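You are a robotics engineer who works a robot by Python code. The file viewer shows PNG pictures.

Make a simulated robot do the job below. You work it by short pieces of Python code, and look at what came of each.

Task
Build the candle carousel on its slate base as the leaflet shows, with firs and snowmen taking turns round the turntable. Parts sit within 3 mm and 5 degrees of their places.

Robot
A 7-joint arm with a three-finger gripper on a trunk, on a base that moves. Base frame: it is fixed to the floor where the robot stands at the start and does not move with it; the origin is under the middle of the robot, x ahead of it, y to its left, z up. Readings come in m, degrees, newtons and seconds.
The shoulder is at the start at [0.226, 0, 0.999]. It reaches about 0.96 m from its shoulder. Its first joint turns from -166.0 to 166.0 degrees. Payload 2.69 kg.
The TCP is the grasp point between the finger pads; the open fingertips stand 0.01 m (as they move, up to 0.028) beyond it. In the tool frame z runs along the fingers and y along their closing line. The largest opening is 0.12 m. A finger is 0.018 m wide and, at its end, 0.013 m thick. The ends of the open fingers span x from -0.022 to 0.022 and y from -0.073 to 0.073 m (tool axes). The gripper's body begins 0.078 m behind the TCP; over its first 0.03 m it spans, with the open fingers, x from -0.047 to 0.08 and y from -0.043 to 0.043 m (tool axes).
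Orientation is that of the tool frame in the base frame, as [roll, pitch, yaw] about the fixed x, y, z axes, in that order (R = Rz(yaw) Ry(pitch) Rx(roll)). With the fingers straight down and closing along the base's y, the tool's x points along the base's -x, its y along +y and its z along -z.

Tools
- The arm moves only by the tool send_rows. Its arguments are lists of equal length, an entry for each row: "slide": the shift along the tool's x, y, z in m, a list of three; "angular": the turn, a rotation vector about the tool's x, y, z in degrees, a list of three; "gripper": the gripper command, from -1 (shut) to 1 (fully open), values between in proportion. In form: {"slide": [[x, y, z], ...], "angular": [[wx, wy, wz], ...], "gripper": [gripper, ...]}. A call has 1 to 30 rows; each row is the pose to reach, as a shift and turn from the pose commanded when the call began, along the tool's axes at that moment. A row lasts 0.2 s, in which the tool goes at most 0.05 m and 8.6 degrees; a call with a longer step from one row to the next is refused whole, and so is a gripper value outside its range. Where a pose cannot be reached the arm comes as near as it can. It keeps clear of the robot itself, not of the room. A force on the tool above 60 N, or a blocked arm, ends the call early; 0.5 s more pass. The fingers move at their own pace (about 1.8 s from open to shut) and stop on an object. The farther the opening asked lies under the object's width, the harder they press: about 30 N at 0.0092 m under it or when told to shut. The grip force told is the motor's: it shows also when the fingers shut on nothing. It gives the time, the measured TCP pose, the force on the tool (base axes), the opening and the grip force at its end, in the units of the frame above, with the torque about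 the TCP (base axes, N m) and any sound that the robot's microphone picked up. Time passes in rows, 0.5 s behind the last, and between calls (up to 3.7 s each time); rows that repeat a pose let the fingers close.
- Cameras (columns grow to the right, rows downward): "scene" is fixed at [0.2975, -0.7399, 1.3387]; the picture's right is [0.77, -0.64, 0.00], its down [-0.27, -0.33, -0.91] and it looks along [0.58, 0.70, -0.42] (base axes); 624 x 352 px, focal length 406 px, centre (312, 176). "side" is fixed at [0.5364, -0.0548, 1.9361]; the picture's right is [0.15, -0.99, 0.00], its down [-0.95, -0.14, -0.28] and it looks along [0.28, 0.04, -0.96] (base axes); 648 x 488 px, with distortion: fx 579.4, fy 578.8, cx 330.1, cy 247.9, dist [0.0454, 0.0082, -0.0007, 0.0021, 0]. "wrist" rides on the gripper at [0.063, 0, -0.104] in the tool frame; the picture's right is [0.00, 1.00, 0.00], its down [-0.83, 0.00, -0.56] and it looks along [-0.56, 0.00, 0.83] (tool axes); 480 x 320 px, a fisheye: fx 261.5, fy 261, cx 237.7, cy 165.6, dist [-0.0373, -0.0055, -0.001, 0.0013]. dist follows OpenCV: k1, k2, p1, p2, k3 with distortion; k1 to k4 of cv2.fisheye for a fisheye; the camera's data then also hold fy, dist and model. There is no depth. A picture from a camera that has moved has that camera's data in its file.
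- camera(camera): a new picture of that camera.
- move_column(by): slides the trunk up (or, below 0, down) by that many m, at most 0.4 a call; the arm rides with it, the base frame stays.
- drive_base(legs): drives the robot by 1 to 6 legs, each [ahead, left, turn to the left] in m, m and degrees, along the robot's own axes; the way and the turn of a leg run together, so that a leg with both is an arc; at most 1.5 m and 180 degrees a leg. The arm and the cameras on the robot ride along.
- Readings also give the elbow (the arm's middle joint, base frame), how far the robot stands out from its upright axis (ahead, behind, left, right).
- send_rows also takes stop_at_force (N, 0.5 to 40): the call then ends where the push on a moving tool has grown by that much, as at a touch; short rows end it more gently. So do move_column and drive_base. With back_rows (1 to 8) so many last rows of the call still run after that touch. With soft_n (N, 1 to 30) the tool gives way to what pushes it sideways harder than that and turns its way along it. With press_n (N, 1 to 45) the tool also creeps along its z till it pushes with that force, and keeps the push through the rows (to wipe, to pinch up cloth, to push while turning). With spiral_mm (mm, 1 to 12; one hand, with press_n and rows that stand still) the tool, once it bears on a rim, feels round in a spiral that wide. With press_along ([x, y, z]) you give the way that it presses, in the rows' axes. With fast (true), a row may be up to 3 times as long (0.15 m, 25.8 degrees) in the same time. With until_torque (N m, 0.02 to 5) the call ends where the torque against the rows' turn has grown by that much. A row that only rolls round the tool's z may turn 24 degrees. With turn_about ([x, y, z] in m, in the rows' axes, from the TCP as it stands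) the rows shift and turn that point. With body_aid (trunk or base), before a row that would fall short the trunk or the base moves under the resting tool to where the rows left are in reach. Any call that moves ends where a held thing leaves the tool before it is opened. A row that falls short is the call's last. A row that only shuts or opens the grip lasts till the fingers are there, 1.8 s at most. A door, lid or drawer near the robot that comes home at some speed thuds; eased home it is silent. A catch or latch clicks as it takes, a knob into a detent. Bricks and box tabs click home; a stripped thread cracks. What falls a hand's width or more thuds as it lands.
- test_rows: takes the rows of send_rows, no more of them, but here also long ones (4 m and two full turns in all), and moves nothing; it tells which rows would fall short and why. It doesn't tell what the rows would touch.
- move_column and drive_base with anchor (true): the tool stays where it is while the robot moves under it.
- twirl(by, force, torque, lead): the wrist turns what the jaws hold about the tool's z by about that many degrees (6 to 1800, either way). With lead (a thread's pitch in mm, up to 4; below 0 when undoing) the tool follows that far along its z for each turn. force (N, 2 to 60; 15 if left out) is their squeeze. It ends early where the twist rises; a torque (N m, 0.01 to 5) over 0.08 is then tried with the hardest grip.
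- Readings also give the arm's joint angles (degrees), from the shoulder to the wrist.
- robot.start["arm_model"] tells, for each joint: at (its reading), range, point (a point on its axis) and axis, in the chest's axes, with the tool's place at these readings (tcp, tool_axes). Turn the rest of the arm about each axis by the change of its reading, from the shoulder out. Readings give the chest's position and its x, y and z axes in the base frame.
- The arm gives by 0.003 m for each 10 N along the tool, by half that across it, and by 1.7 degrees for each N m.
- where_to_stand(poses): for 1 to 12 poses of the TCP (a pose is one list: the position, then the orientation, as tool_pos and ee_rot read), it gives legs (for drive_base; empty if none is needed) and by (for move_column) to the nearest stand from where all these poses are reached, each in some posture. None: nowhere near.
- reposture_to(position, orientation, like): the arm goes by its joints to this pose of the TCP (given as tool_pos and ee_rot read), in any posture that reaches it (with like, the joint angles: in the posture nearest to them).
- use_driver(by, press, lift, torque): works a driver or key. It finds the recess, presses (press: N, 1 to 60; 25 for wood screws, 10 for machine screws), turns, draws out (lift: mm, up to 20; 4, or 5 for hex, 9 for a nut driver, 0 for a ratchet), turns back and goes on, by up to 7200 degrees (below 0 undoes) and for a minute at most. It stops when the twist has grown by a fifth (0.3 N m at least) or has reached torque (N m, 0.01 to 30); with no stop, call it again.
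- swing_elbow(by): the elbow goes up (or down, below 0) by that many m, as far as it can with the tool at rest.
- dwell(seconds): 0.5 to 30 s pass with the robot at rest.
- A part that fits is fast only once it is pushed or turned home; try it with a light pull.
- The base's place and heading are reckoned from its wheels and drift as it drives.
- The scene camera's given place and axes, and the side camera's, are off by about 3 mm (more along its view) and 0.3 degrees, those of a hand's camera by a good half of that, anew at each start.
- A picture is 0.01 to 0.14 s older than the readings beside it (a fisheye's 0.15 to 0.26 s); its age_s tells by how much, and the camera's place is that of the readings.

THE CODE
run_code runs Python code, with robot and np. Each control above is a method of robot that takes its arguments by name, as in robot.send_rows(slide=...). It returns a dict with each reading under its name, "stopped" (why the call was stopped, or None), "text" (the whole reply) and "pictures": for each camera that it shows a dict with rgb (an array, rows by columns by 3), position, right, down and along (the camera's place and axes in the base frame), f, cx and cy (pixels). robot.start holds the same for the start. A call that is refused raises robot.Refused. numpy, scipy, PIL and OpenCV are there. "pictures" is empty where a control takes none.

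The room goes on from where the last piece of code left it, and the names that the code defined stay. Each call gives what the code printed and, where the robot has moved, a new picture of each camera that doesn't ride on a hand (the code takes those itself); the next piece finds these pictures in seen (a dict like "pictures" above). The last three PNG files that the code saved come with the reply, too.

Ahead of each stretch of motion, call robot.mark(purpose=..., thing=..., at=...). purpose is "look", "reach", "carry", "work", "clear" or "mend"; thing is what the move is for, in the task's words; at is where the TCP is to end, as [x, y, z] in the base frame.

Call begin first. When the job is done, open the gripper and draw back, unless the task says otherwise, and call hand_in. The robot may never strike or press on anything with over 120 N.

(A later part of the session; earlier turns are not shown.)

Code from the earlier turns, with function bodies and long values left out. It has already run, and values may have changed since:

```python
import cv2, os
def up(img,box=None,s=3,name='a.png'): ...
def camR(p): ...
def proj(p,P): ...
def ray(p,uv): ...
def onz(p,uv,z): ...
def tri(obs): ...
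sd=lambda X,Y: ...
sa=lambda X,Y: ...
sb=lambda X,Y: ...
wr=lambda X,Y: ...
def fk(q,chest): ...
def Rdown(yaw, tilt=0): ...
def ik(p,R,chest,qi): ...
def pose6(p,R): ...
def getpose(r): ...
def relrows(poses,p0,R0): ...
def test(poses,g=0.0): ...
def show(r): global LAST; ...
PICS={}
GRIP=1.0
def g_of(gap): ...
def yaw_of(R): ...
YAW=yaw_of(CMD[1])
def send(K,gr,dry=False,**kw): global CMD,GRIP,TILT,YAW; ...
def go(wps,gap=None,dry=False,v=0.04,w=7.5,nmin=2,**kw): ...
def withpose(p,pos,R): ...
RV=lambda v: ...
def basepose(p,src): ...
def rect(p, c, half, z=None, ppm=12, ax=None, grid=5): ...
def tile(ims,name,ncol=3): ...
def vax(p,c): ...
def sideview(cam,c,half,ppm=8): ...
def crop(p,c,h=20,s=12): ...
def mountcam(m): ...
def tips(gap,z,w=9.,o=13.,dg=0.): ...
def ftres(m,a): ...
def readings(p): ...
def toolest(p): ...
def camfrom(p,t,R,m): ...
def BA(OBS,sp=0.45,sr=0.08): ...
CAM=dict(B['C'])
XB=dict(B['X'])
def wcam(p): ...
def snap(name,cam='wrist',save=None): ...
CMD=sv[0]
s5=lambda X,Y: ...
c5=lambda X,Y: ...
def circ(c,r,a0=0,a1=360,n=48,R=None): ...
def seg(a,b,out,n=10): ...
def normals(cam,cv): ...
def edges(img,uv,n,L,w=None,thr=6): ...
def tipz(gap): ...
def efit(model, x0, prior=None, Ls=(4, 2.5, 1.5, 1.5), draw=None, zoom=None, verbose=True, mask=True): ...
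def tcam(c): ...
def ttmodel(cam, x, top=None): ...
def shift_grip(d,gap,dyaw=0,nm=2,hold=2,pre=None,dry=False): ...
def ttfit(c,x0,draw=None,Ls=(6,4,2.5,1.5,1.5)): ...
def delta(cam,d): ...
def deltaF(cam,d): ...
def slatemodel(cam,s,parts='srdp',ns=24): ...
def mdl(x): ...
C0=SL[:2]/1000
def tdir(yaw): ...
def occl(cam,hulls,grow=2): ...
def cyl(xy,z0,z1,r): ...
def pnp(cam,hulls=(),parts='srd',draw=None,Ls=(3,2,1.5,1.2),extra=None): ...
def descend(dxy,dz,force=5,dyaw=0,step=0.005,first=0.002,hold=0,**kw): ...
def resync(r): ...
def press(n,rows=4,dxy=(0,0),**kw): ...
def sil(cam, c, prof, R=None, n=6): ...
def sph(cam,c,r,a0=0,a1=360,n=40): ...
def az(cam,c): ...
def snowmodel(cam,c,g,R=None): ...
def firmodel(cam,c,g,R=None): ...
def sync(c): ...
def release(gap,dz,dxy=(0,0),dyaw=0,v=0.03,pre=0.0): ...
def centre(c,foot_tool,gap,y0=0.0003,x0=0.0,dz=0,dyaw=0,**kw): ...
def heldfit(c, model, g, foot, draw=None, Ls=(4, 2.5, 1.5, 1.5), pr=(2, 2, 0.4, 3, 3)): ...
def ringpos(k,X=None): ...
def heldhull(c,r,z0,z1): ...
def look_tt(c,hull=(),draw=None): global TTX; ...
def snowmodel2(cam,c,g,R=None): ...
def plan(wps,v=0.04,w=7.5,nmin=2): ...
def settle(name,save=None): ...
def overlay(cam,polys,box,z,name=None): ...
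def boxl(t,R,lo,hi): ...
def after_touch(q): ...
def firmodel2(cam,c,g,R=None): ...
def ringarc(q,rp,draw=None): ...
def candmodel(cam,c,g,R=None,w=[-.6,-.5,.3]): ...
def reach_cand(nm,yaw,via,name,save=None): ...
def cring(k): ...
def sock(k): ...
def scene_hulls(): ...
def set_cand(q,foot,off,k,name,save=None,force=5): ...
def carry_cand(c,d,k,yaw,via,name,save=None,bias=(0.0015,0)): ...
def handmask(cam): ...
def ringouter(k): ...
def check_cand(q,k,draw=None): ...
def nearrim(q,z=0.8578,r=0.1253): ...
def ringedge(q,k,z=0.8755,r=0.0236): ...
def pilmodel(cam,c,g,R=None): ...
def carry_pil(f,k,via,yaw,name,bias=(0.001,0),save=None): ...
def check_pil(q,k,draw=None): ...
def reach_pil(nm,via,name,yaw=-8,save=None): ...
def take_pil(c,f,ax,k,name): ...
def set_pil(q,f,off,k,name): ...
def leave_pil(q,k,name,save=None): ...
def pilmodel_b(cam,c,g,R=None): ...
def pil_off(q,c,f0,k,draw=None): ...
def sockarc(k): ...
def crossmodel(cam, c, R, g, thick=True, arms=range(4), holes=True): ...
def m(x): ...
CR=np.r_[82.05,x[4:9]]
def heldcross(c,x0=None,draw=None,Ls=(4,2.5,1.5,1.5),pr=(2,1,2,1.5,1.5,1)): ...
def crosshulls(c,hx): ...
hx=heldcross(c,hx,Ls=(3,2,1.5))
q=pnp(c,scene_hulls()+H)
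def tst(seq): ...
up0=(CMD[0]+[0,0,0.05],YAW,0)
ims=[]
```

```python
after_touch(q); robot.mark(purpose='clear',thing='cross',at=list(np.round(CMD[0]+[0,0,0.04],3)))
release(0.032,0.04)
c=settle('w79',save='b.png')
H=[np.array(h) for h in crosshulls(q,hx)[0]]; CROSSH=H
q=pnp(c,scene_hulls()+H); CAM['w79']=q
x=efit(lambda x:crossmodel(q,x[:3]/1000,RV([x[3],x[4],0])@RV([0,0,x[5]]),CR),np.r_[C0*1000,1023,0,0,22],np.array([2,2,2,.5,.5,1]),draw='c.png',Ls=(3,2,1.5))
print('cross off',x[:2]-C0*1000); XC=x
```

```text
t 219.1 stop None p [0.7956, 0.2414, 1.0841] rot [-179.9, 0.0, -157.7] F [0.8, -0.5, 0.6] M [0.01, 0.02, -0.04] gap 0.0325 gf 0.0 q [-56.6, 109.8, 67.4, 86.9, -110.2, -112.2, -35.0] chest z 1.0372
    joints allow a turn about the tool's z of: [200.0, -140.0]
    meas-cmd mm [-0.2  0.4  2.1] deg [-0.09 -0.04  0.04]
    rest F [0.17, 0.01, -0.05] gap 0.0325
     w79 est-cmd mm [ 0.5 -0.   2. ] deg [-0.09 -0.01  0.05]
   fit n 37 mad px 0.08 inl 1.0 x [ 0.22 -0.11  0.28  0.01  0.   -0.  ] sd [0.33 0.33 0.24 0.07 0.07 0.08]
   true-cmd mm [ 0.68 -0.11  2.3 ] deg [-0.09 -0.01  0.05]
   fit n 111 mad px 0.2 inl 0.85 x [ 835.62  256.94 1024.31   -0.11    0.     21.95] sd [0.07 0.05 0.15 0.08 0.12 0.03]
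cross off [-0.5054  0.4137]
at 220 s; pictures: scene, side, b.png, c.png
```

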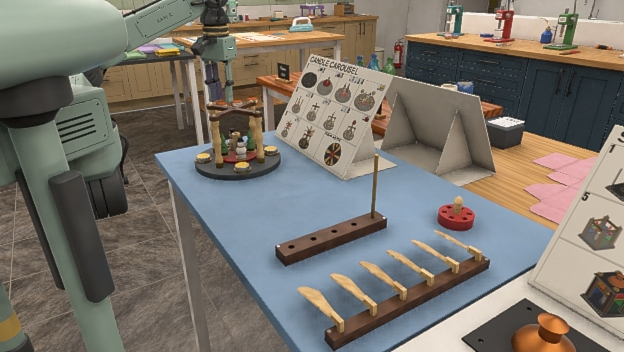

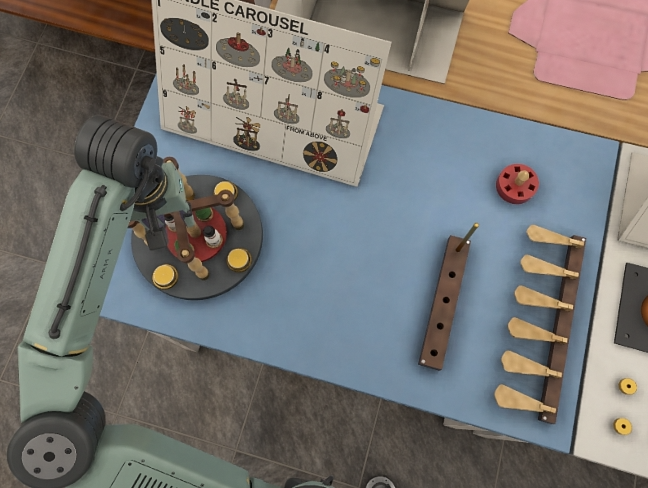

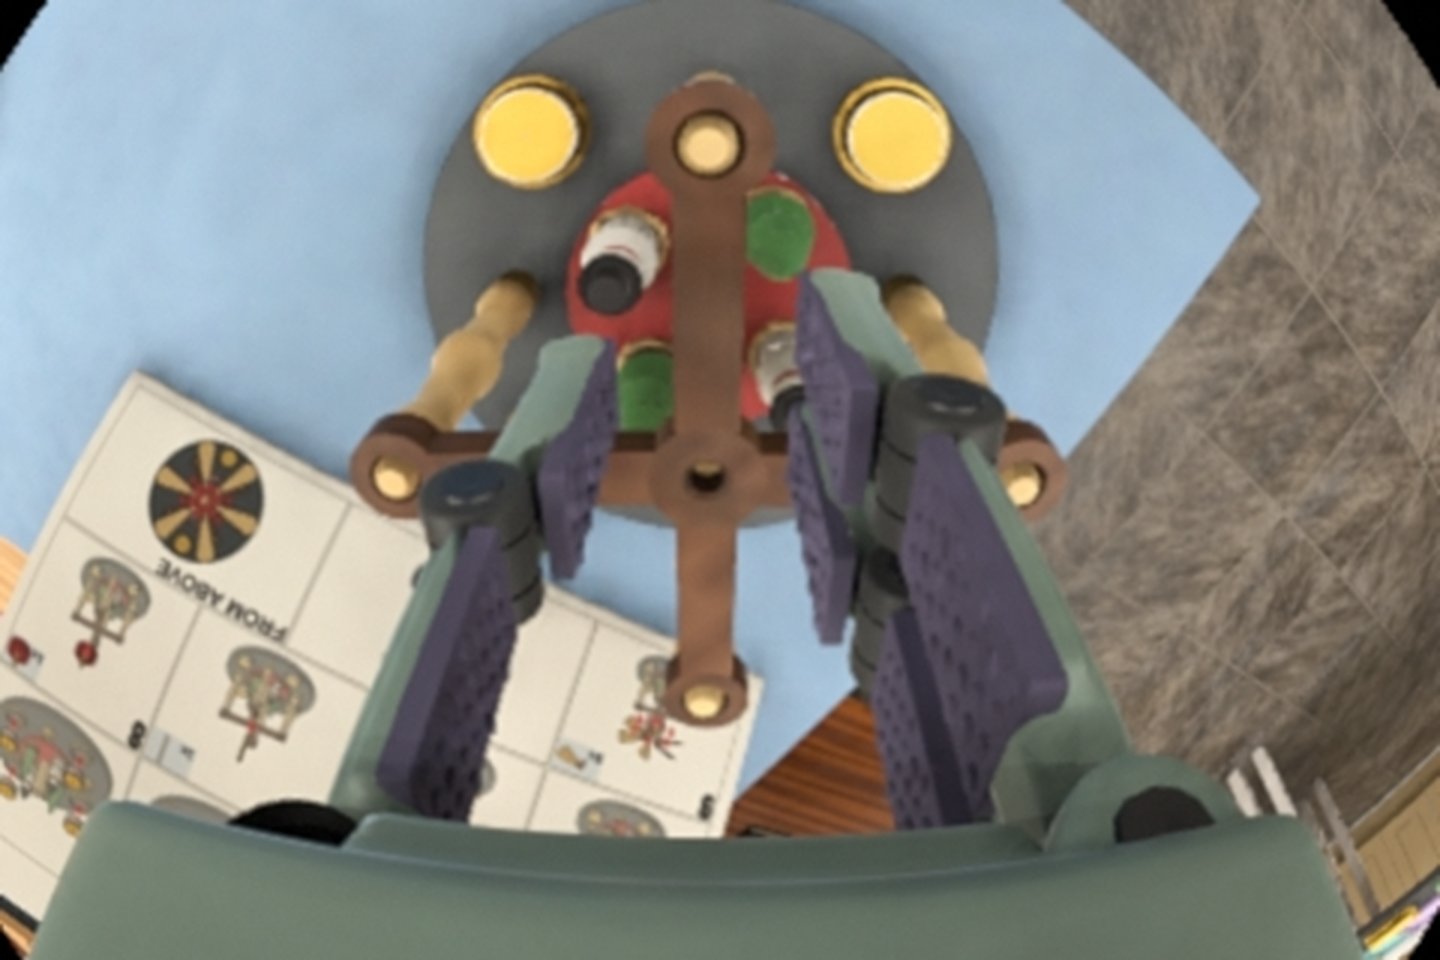

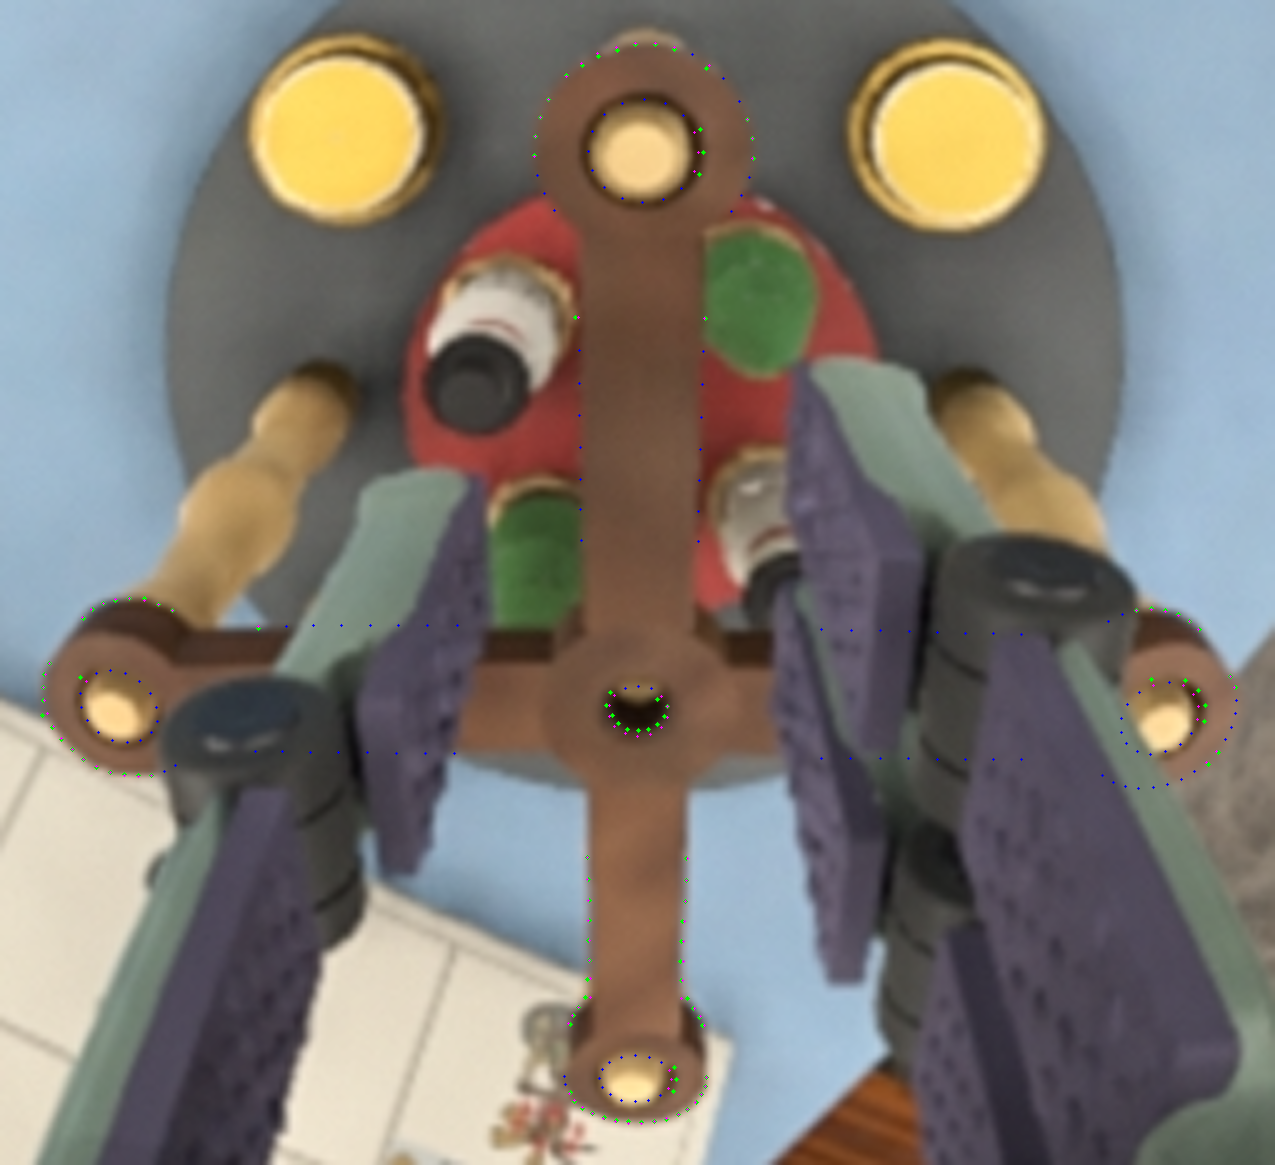

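```python
ps=np.array([0.878,-0.2402]); yw,tl=-15,-20
Rg=Rdown(yw,tl); tg=np.r_[ps-(Rg@np.array([0,0.00035,0.008]))[:2],1.003]
robot.mark(purpose='reach',thing='shaft',at=list(np.round(tg,3)))
wps=[([0.815,0.0,1.095],3,-10),(tg-Rg[:,2]*0.085+[0,0.012,0],yw,tl),(tg-Rg[:,2]*0.05,yw,tl),(tg,yw,tl)]
tx=go(wps,gap=0.032,dry=True); print(tx); assert 'every' in tx
go(wps,gap=0.032); c=settle('w80',save='a.png')
```

```text
every row is in reach
t 223.2 stop None p [0.8734, -0.241, 1.0038] rot [-179.7, 20.0, 165.1] F [-0.2, 0.0, -0.1] M [0.02, -0.02, 0.01] gap 0.0325 gf 0.2 q [-8.4, 105.8, 72.7, 108.1, -93.0, -91.3, -61.8] chest z 1.0379
    joints allow a turn about the tool's z of: [230.0, -110.0]
    meas-cmd mm [-1.9 -1.2  0.8] deg [-0.27  0.07 -0.  ]
    rest F [0.29, 0.33, -0.01] gap 0.0325
     w80 est-cmd mm [-2.  -1.3  1.5] deg [-0.29  0.11  0.1 ]
at 224 s; pictures: scene, side, a.png
```

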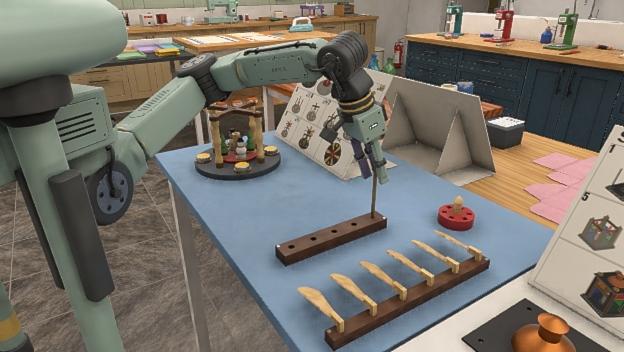

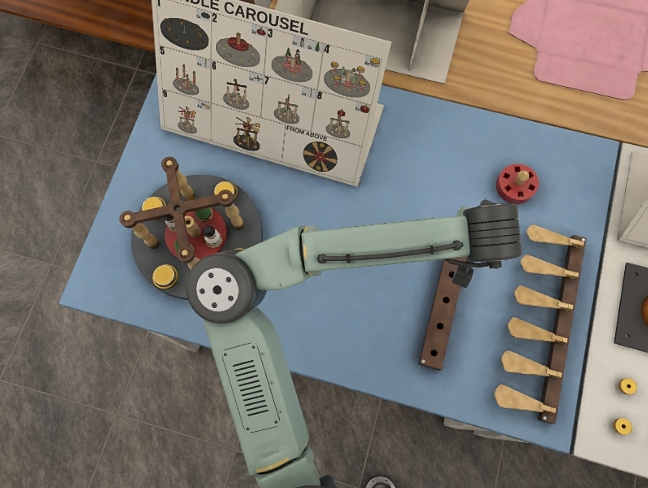

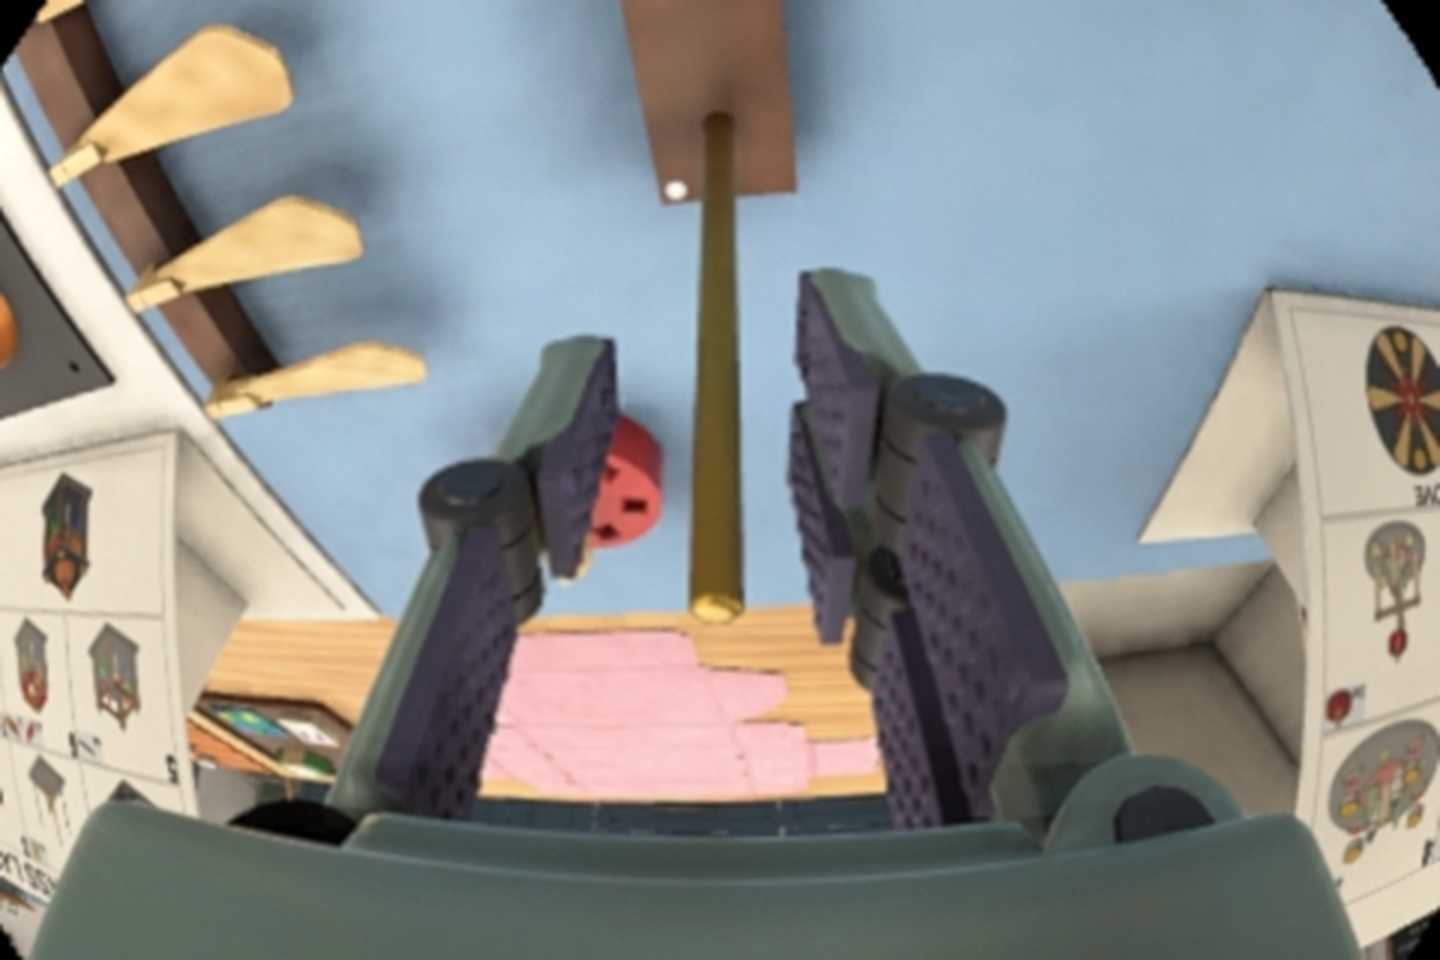

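```python
WS=[-.3,0,.9]
def shaftmodel(cam,top,R,r,L0=6,L1=105,n=30,cap=True,w=WS,rt=3.0):
    o=[(cam,cv,w) for cv in sil(cam,top,[(r,-L1),(r,-L0)],R,n)]
    if cap:
        a=az(cam,top); o.append((cam,circ(top,rt/1000,a-50,a+50,n=8,R=R),[-.3,-.5,.4]))
    return o
def m(x):
    R=RV([x[3],x[4],0]); top=x[:3]/1000; foot=top-R[:,2]*(top[2]-0.8813); a=az(c,foot)
    return shaftmodel(c,top,R,x[5])+[(c,circ(foot,0.0046,a+110,a+250,n=10),[.6,.3,.1])]
x=efit(m,[878,-240.2,1028,0,0,3.9],np.array([3,3,1,.7,.7,.3]),Ls=(6,4,2.5,1.5),draw='a.png')
t,R=c['true']; top=R.T@(x[:3]/1000-t); ax=R.T@RV([x[3],x[4],0])[:,2]; print(top*1000,ax, (top+ax*(0.008-top[2])/ax[2])*1000)
```

```text
fit n 77 mad px 0.1 inl 1.0 x [ 877.71 -239.94 1028.43   -0.25   -0.39    3.76] sd [1.1  0.29 0.56 0.12 0.43 0.04]
[-11.9013   2.1612 -21.1063] [-0.3343 -0.0029 -0.9424] [-1.5756  2.2509  8.    ]
at 224 s; pictures: a.png
```

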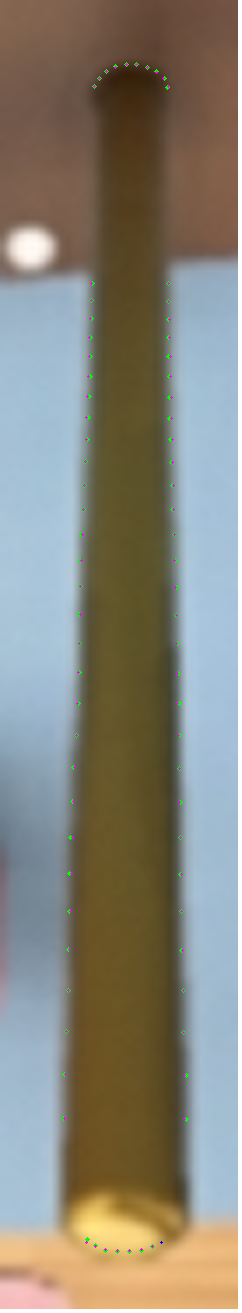

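```python
sync(c); d=R@np.array([-0.0016,0.00195,0])*0.85; d[2]=-0.001
shift_grip(d,0.0,nm=2,hold=2)
c=snap('w81',save='a.png'); t,R=c['true']
x=efit(m,x,np.array([3,3,.5,.7,.7,.1]),Ls=(4,2.5,1.5),draw='b.png')
top=R.T@(x[:3]/1000-t); ax=R.T@RV([x[3],x[4],0])[:,2]; print(top*1000,ax, (top+ax*(0.008-top[2])/ax[2])*1000); print(GRIP)
```

```text
t 225.4 stop None p [0.8755, -0.2396, 1.0038] rot [-179.7, 20.0, 165.1] F [0.7, -0.3, 0.1] M [0.01, 0.0, 0.0] gap 0.008 gf 30.4 q [-8.6, 105.6, 72.8, 108.0, -92.8, -91.3, -61.5] chest z 1.0379
    mean force: [0.18, -0.14, -0.03] | joints allow a turn about the tool's z of: [230.0, -110.0]
    meas-cmd mm [0.6 0.3 0.3] deg [-0.27  0.07 -0.  ]
     w81 est-cmd mm [0.6 0.7 0.9] deg [-0.27  0.03  0.09]
   fit n 40 mad px 0.08 inl 1.0 x [ 879.38 -240.29 1028.64   -0.11    0.01    3.7 ] sd [0.81 0.27 0.41 0.12 0.32 0.04]
[-12.0494  -0.1929 -21.3386] [-0.3425 -0.0028 -0.9395] [-1.3548 -0.1066  8.    ]
-1.0
at 225 s; pictures: scene, side, a.png, b.png
```

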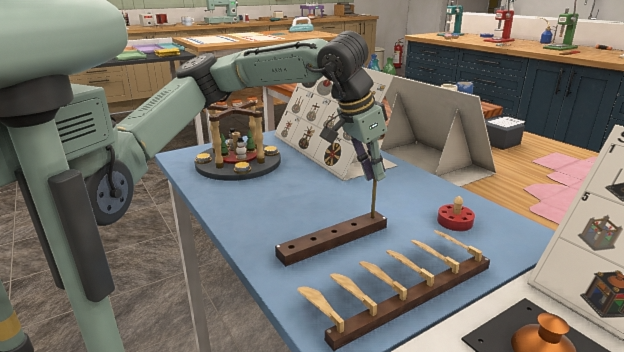

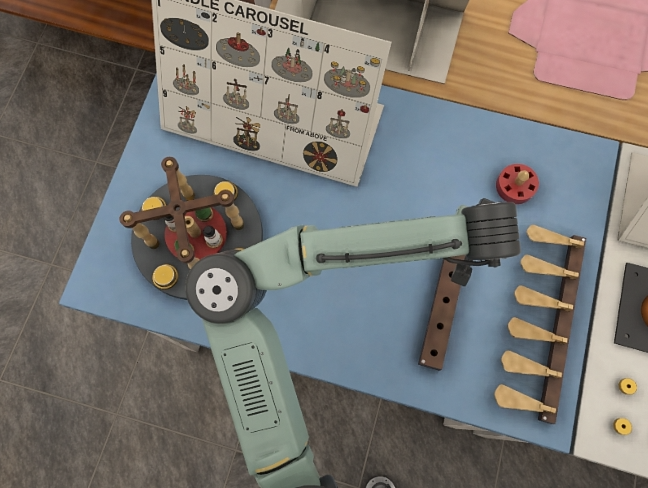

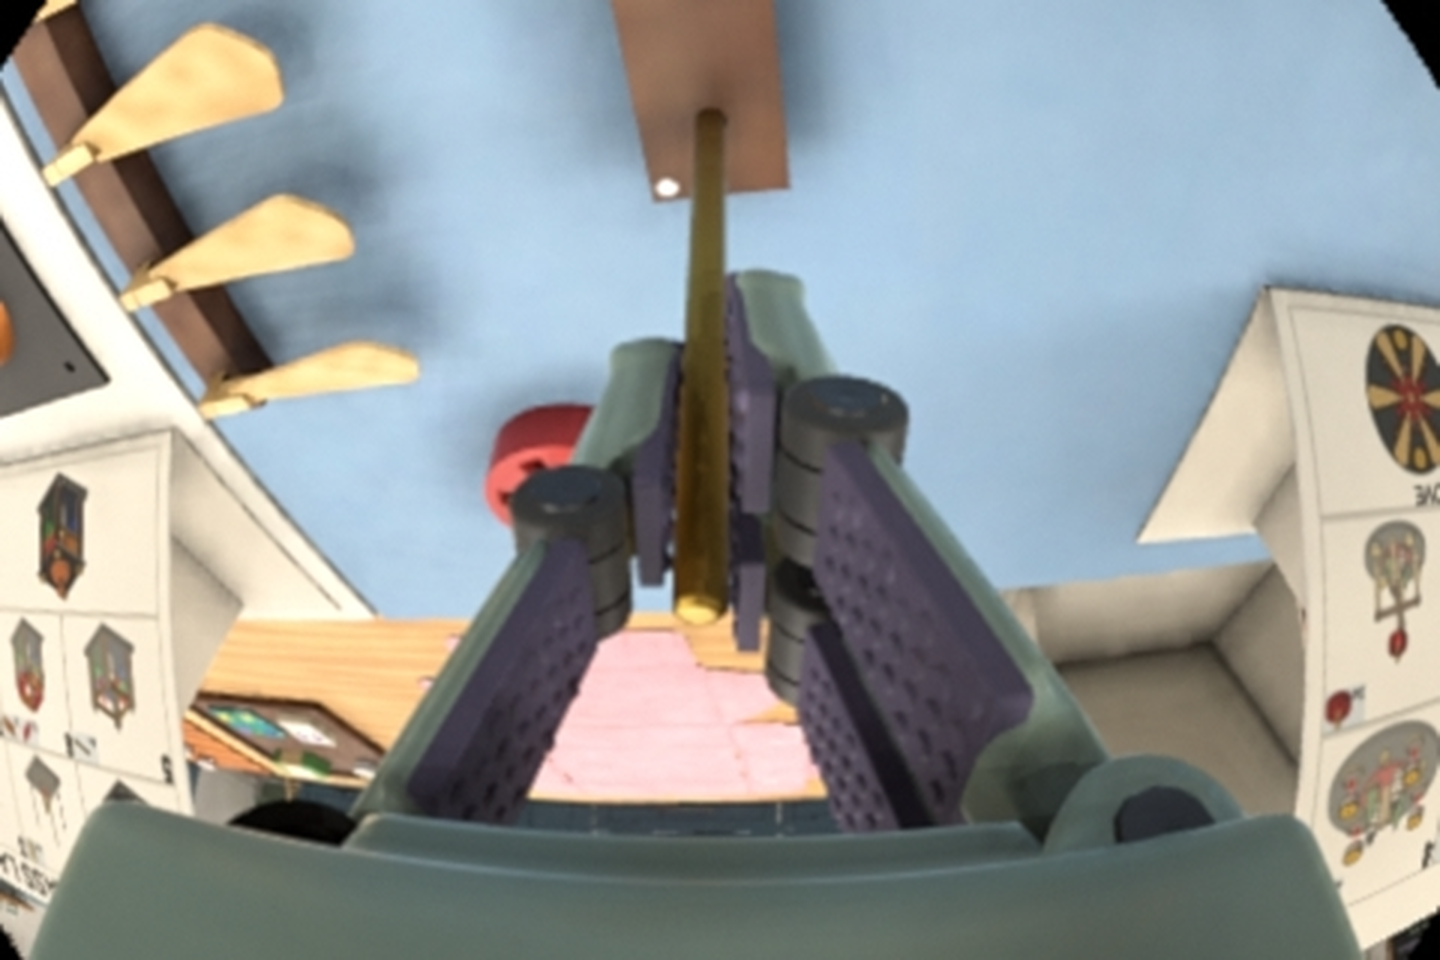

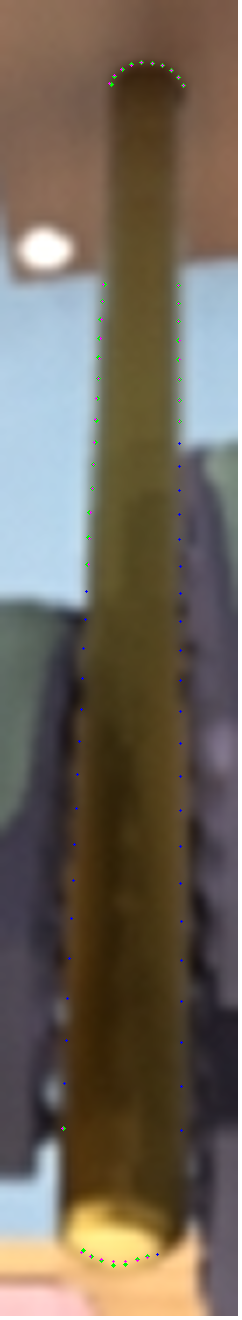

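```python
SHT=top.copy(); SHA=ax.copy(); print('foot in tool',(top-ax*0.1473)*1000)
yw=-15; Rg=Rdown(yw,-20)
tg=np.r_[XC[:2]/1000,1.024+0.004]-Rg@(SHT-SHA*0.169)
robot.mark(purpose='carry',thing='shaft',at=[round(tg[0],3),round(tg[1],3),1.07])
sync(c); p0=CMD[0].copy()
wps=[(p0+[0,0,0.04],yw,-20),(p0+[-0.005,0.05,0.09],yw,-20),([0.845,0.08,tg[2]+0.008],yw,-20),(tg+[0,-0.02,0.010],yw,-20),(tg,yw,-20)]
tx=go(wps,dry=True); print(tx,tg); assert 'every' in tx
go(wps); c=settle('w82',save='a.png'); snap('sd2','side'); snap('sc2','scene')
up(PICS['sc2']['rgb'],(180,20,300,190),8,'b.png'); up(PICS['sd2']['rgb'],(110,130,270,310),7,'c.png')
```

```text
foot in tool [ 38.3973   0.214  117.0531]
every row is in reach [0.8317 0.2577 1.1728]
t 230.0 stop None p [0.8334, 0.2572, 1.1759] rot [-179.9, 20.0, 165.0] F [-0.3, -0.4, 0.5] M [0.01, 0.02, 0.01] gap 0.008 gf 30.3 q [-54.6, 107.9, 53.7, 77.4, -105.7, -108.2, 6.2] chest z 1.0374
    joints allow a turn about the tool's z of: [160.0, -180.0]
    meas-cmd mm [ 1.7 -0.5  3.1] deg [-0.09  0.02 -0.03]
    rest F [0.03, -0.26, -0.42] gap 0.008
     w82 est-cmd mm [ 1.5 -0.1  2.5] deg [-0.05  0.03  0.  ]
at 231 s; pictures: scene, side, a.png, b.png, c.png
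```

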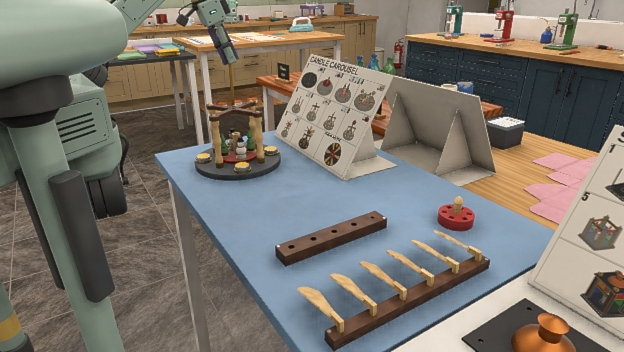

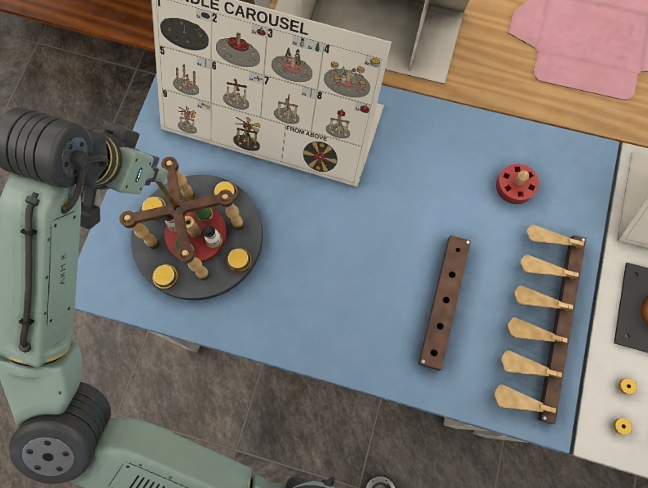

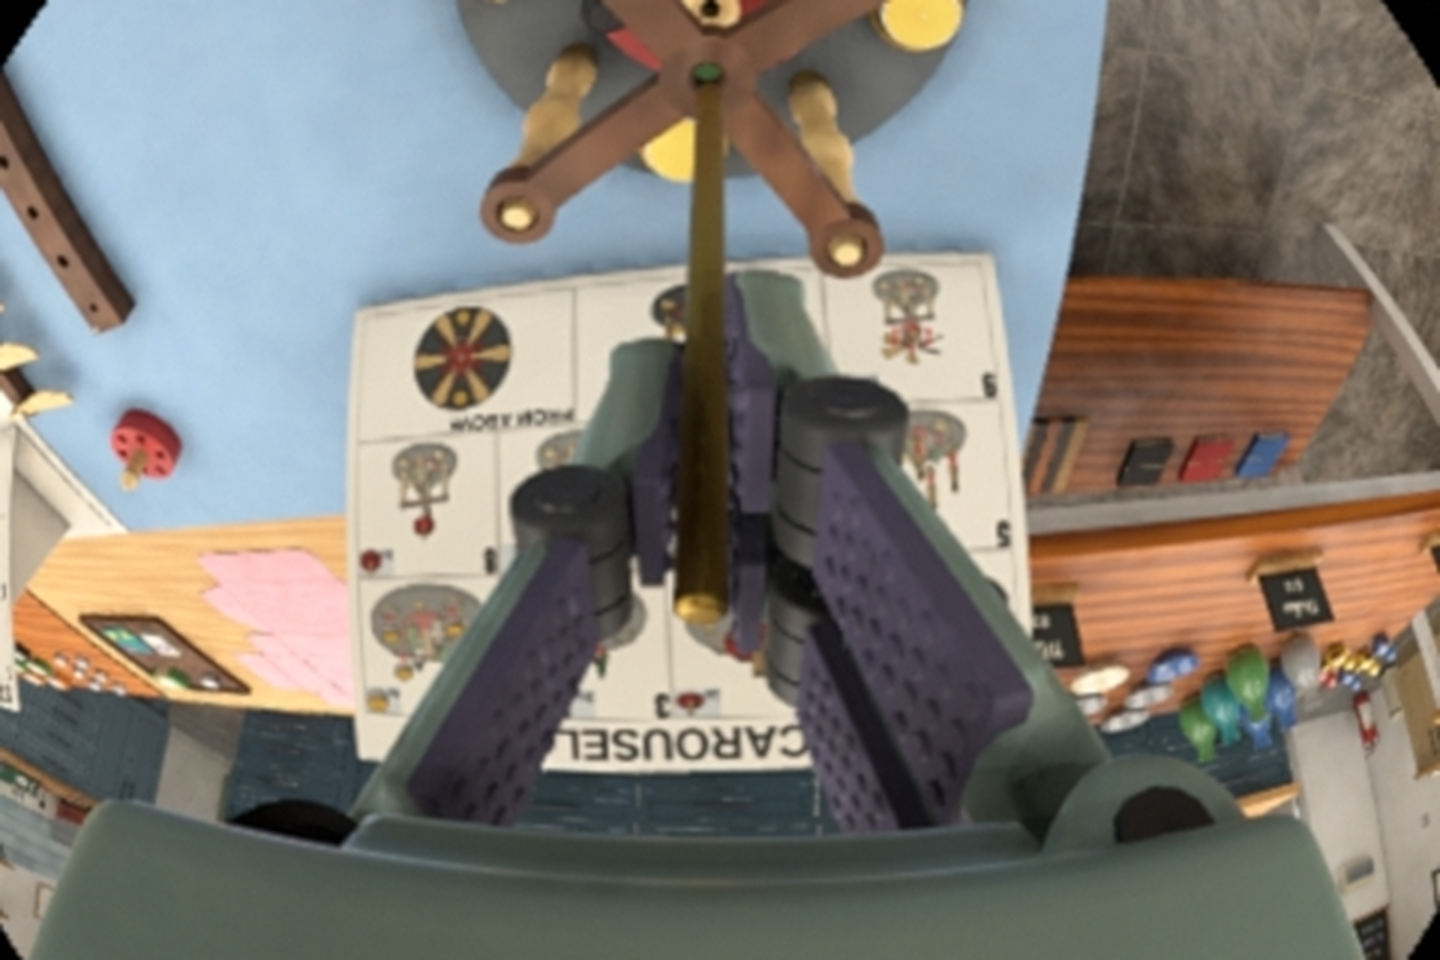

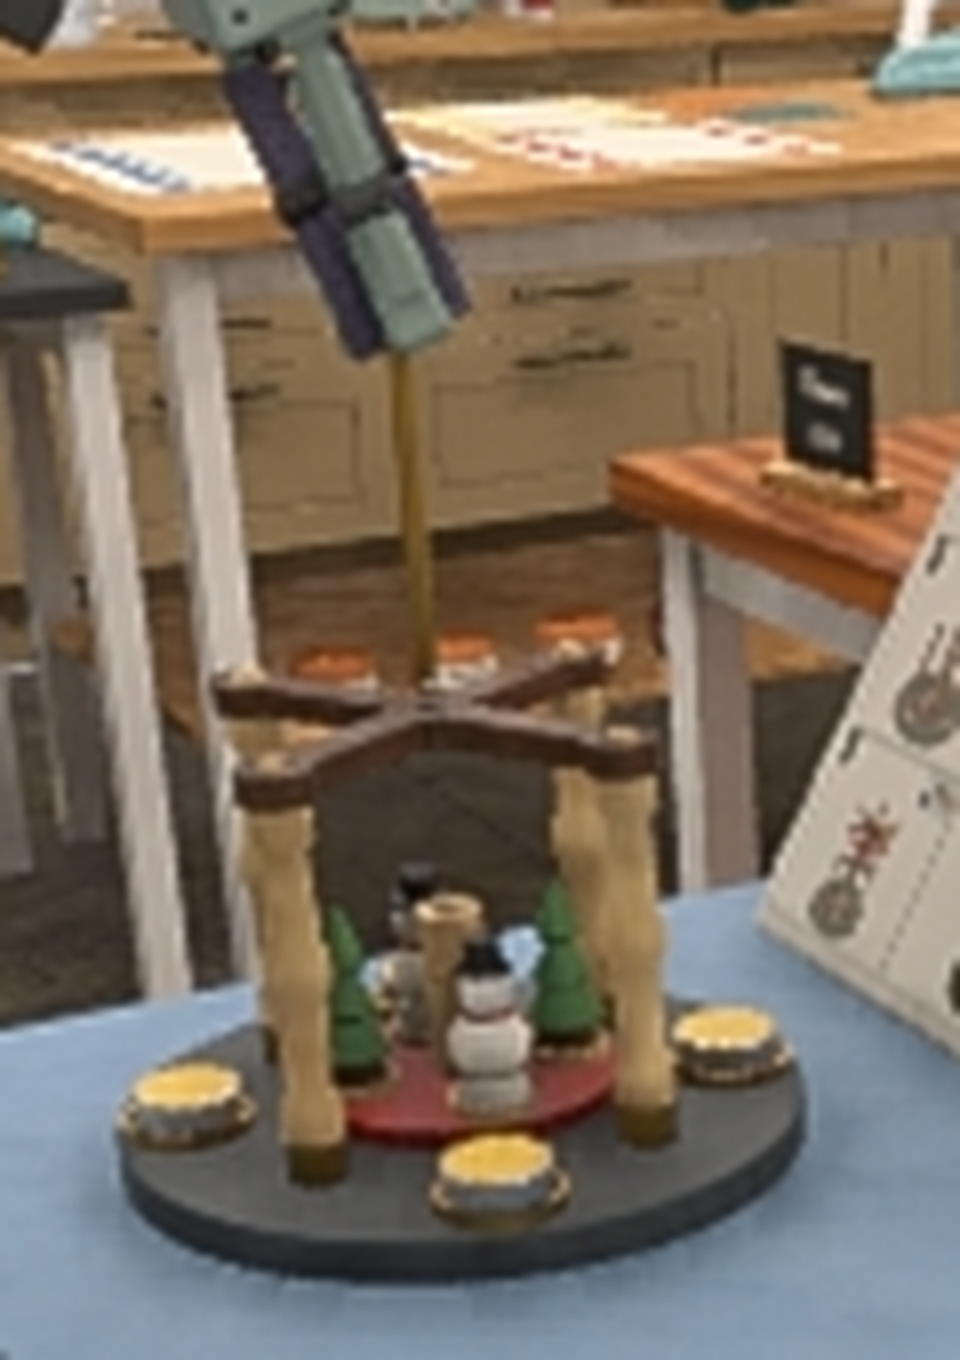

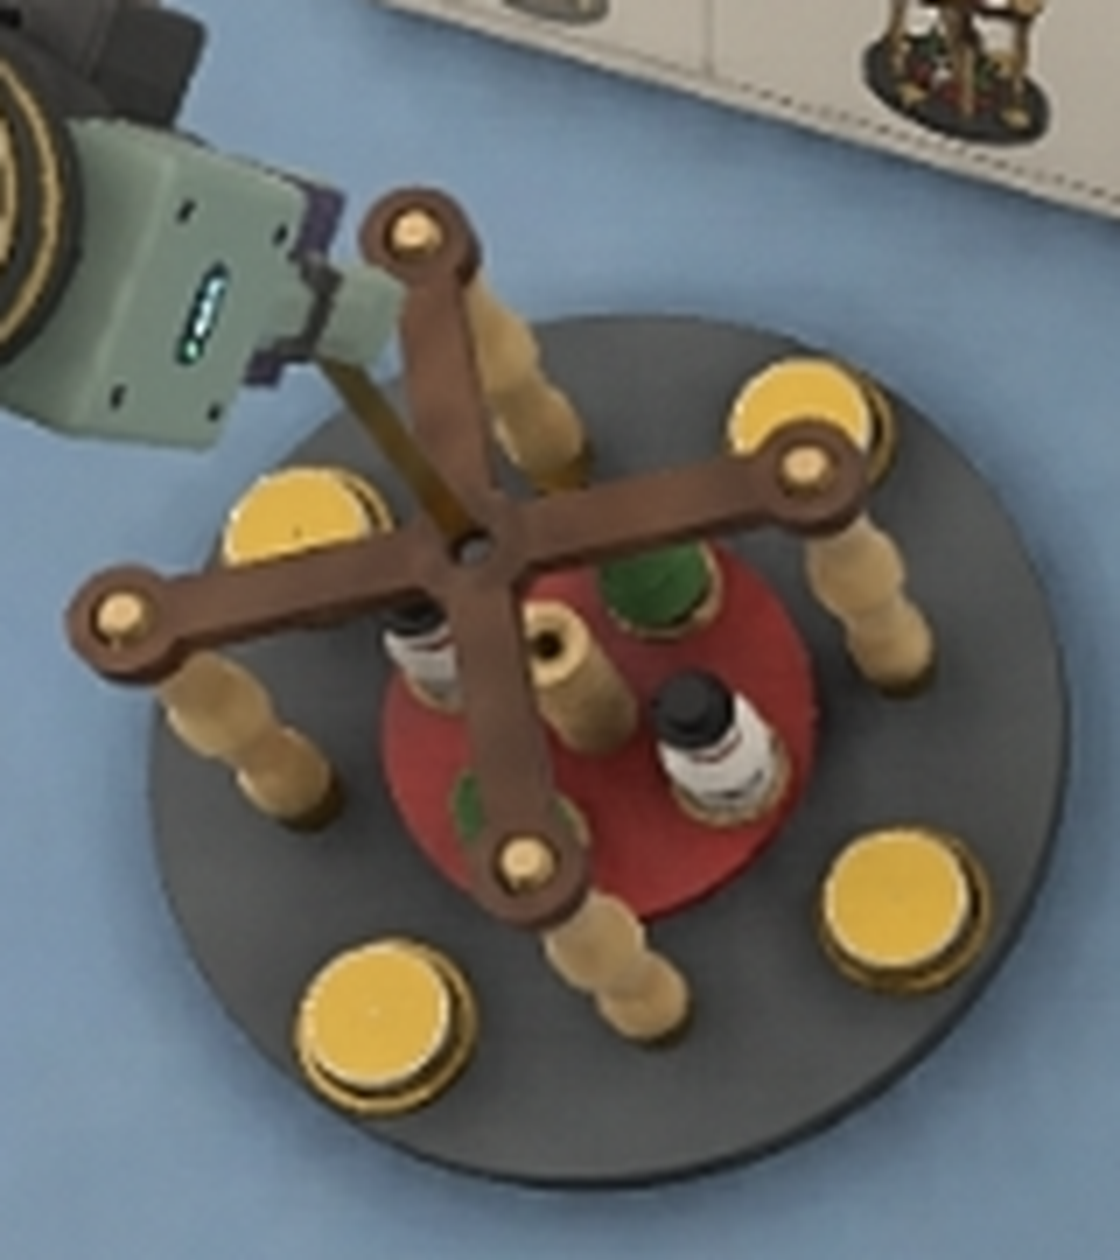

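```python
def crossX(q): return crossmodel(q,XC[:3]/1000,RV([XC[3],XC[4],0])@RV([0,0,XC[5]]),CR,holes=False)
t,R=c['true']; sh=[np.vstack([circ(t+R@(SHT-SHA*l),0.0045,n=12)[0] for l in(0,0.166)])]
cc=dict(c); cc['occ']=occl(c,sh,1)
d=efit(lambda d:crossX(delta(cc,d)),np.zeros(6),np.array([1.0]*3+[.08]*3),Ls=(3,2,1.5),draw='a.png')
q=delta(c,d); q1=pnp(c,scene_hulls()+CROSSH+sh)
t,R=q['true']; A=R@SHA; T=t+R@SHT; print('top',T,'lean',np.degrees(A[:2]))
for L in (0.16,0.165): print('tip off',(T-A*L)*1000-XC[:3])
from scipy.spatial.transform import Rotation as Rot
def Rz(A): v=np.cross([0,0,1],A); return Rot.from_rotvec(v).as_matrix()
polys=[circ(T-A*0.161,0.004,R=Rz(A))[0],circ(XC[:3]/1000,0.0044)[0],circ(XC[:3]/1000,0.0075)[0]]
ims=[overlay(q,polys,(215,0,260,55),14)]
sd=CAM['sd2']; u=proj(sd,XC[:3]/1000)[0].astype(int); ims.append(overlay(sd,polys,(u[0]-26,u[1]-32,u[0]+19,u[1]+23),14))
tile(ims,'b.png',2)
```

```text
fit n 76 mad px 0.2 inl 0.96 x [ 0.66  0.98  0.49  0.03 -0.01 -0.  ] sd [0.24 0.24 0.25 0.07 0.08 0.06]
   fit n 13 mad px 0.04 inl 1.0 x [ 0.72  0.92  0.31  0.04 -0.03  0.  ] sd [0.65 0.5  0.67 0.07 0.07 0.08]
   true-cmd mm [2.23 0.8  2.79] deg [-0.01  0.    0.  ]
top [0.8378 0.2573 1.2   ] lean [ 0.0085 -0.1352]
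tip off [ 2.1209  0.7747 15.6649]
tip off [ 2.1201  0.7865 10.6649]
at 231 s; pictures: a.png, b.png
```

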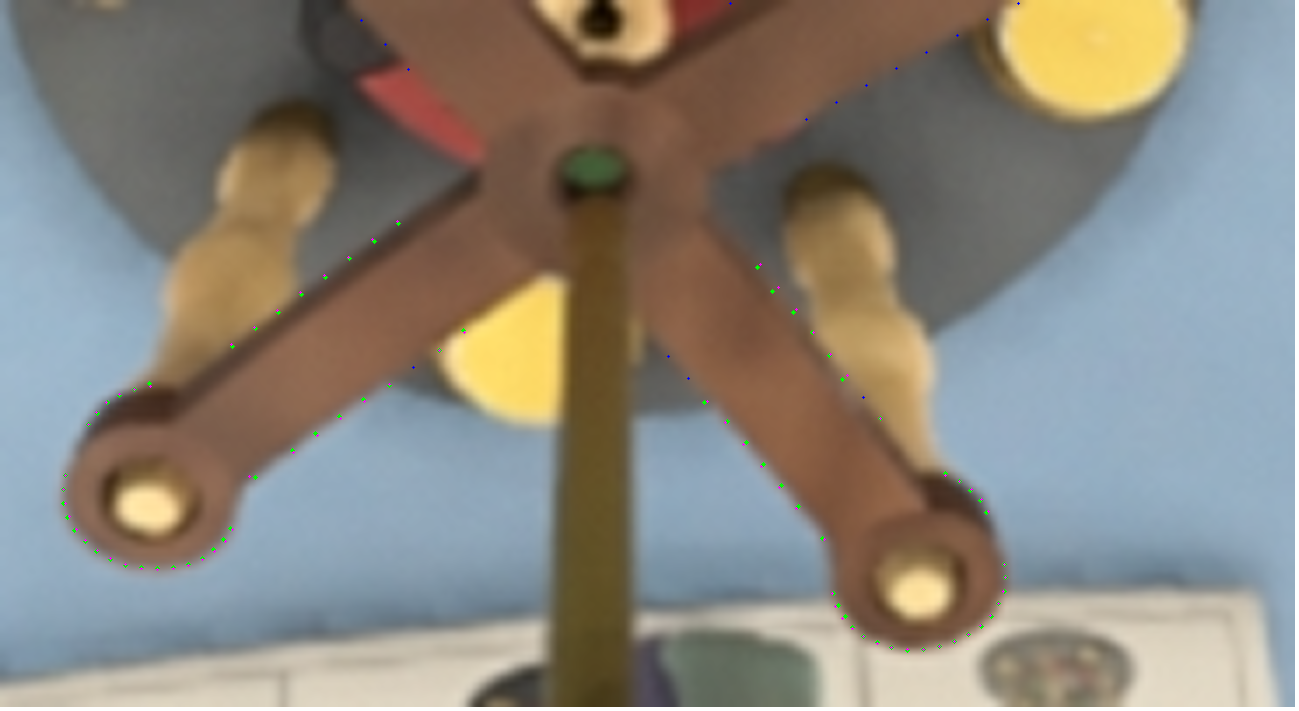

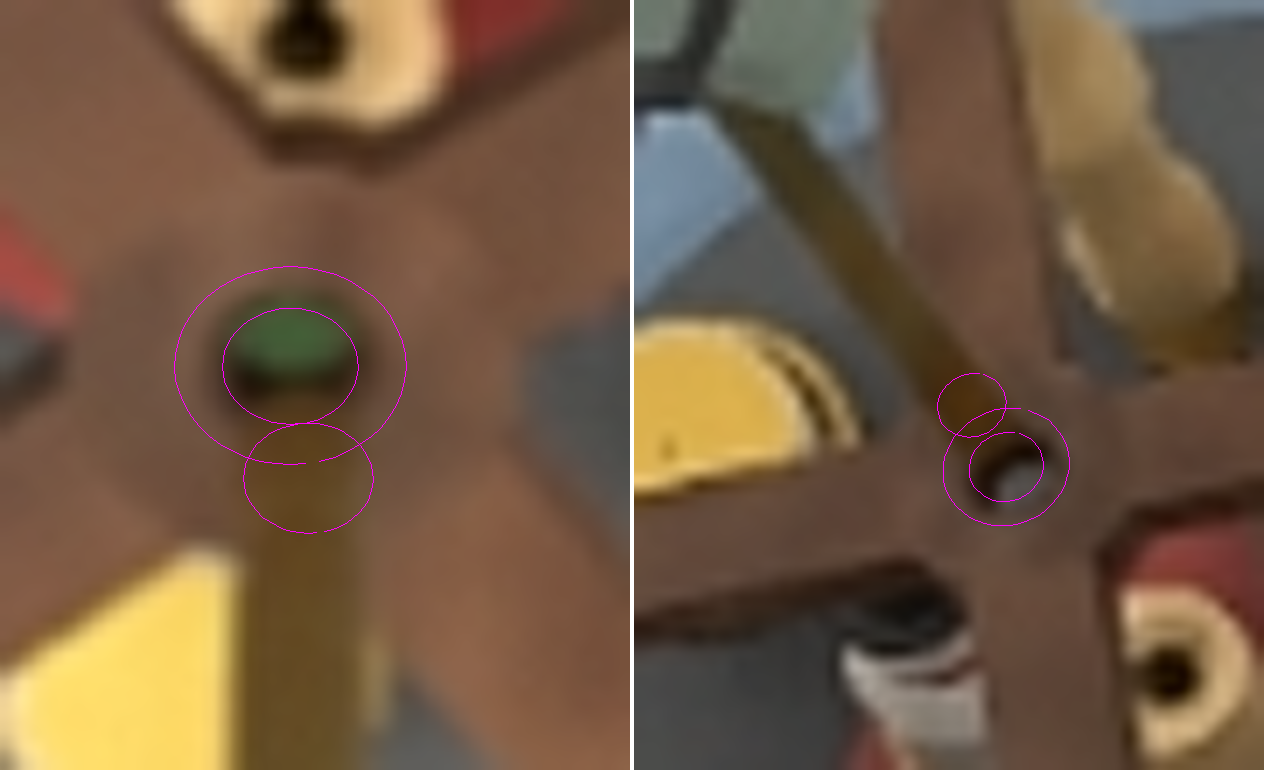

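```python
def shiftcam(cam,d):
    o=dict(cam); o['cx']=cam['cx']+d[0]; o['cy']=cam['cy']+d[1]; return o
sd=CAM['sd2']
def tenons(q): return [(q,circ(np.r_[XC[:2]/1000+0.08205*np.array([np.cos(np.radians(XC[5]+90*k)),np.sin(np.radians(XC[5]+90*k))]),1.0255],0.0044,n=12),[-.4,-.4,-.2]) for k in range(4)]
d=efit(lambda d:crossX(shiftcam(sd,d))+[(shiftcam(sd,d),circ(XC[:3]/1000-[0,0,.002],0.0048,-40,100,n=8),[.6,.3,.1])],[0,0],np.array([2,2.]),Ls=(2,1.5,1.2),draw='a.png'); sd=shiftcam(sd,d); print(d)
def prof(cam,T,A,ls,hw=9,n=61):
    out=[]
    for l in ls:
        P=T-A*l; e=np.cross(A,P-cam['position']); e/=np.linalg.norm(e); s=np.linspace(-hw,hw,n)
        uv=proj(cam,P+s[:,None]*e/1000).astype(np.float32)
        out.append(cv2.remap(cam['rgb'],uv[:,0][None],uv[:,1][None],cv2.INTER_CUBIC)[0])
    return np.array(out),e
ims=[]
for cam in (q,sd,CAM['sc2']):
    im,e=prof(cam,T,A,np.linspace(0.05,0.19,700),12,193); print(np.round(e,2))
    for s in(-4,0,4): im[::6,96+s*8]=(255,0,255)
    for l in(150,160,170,180): im[int((l-50)*5),::4]=(0,255,255)
    ims.append(cv2.resize(im,None,fx=2,fy=2))
tile(ims,'b.png',3)
```

```text
fit n 127 mad px 0.09 inl 0.98 x [0.25 0.32] sd [0.04 0.04]
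[0.2452 0.3158]
[0.28 0.96 0.  ]
[-0.71  0.7   0.  ]
[-0.88  0.47  0.  ]
at 231 s; pictures: a.png, b.png
```

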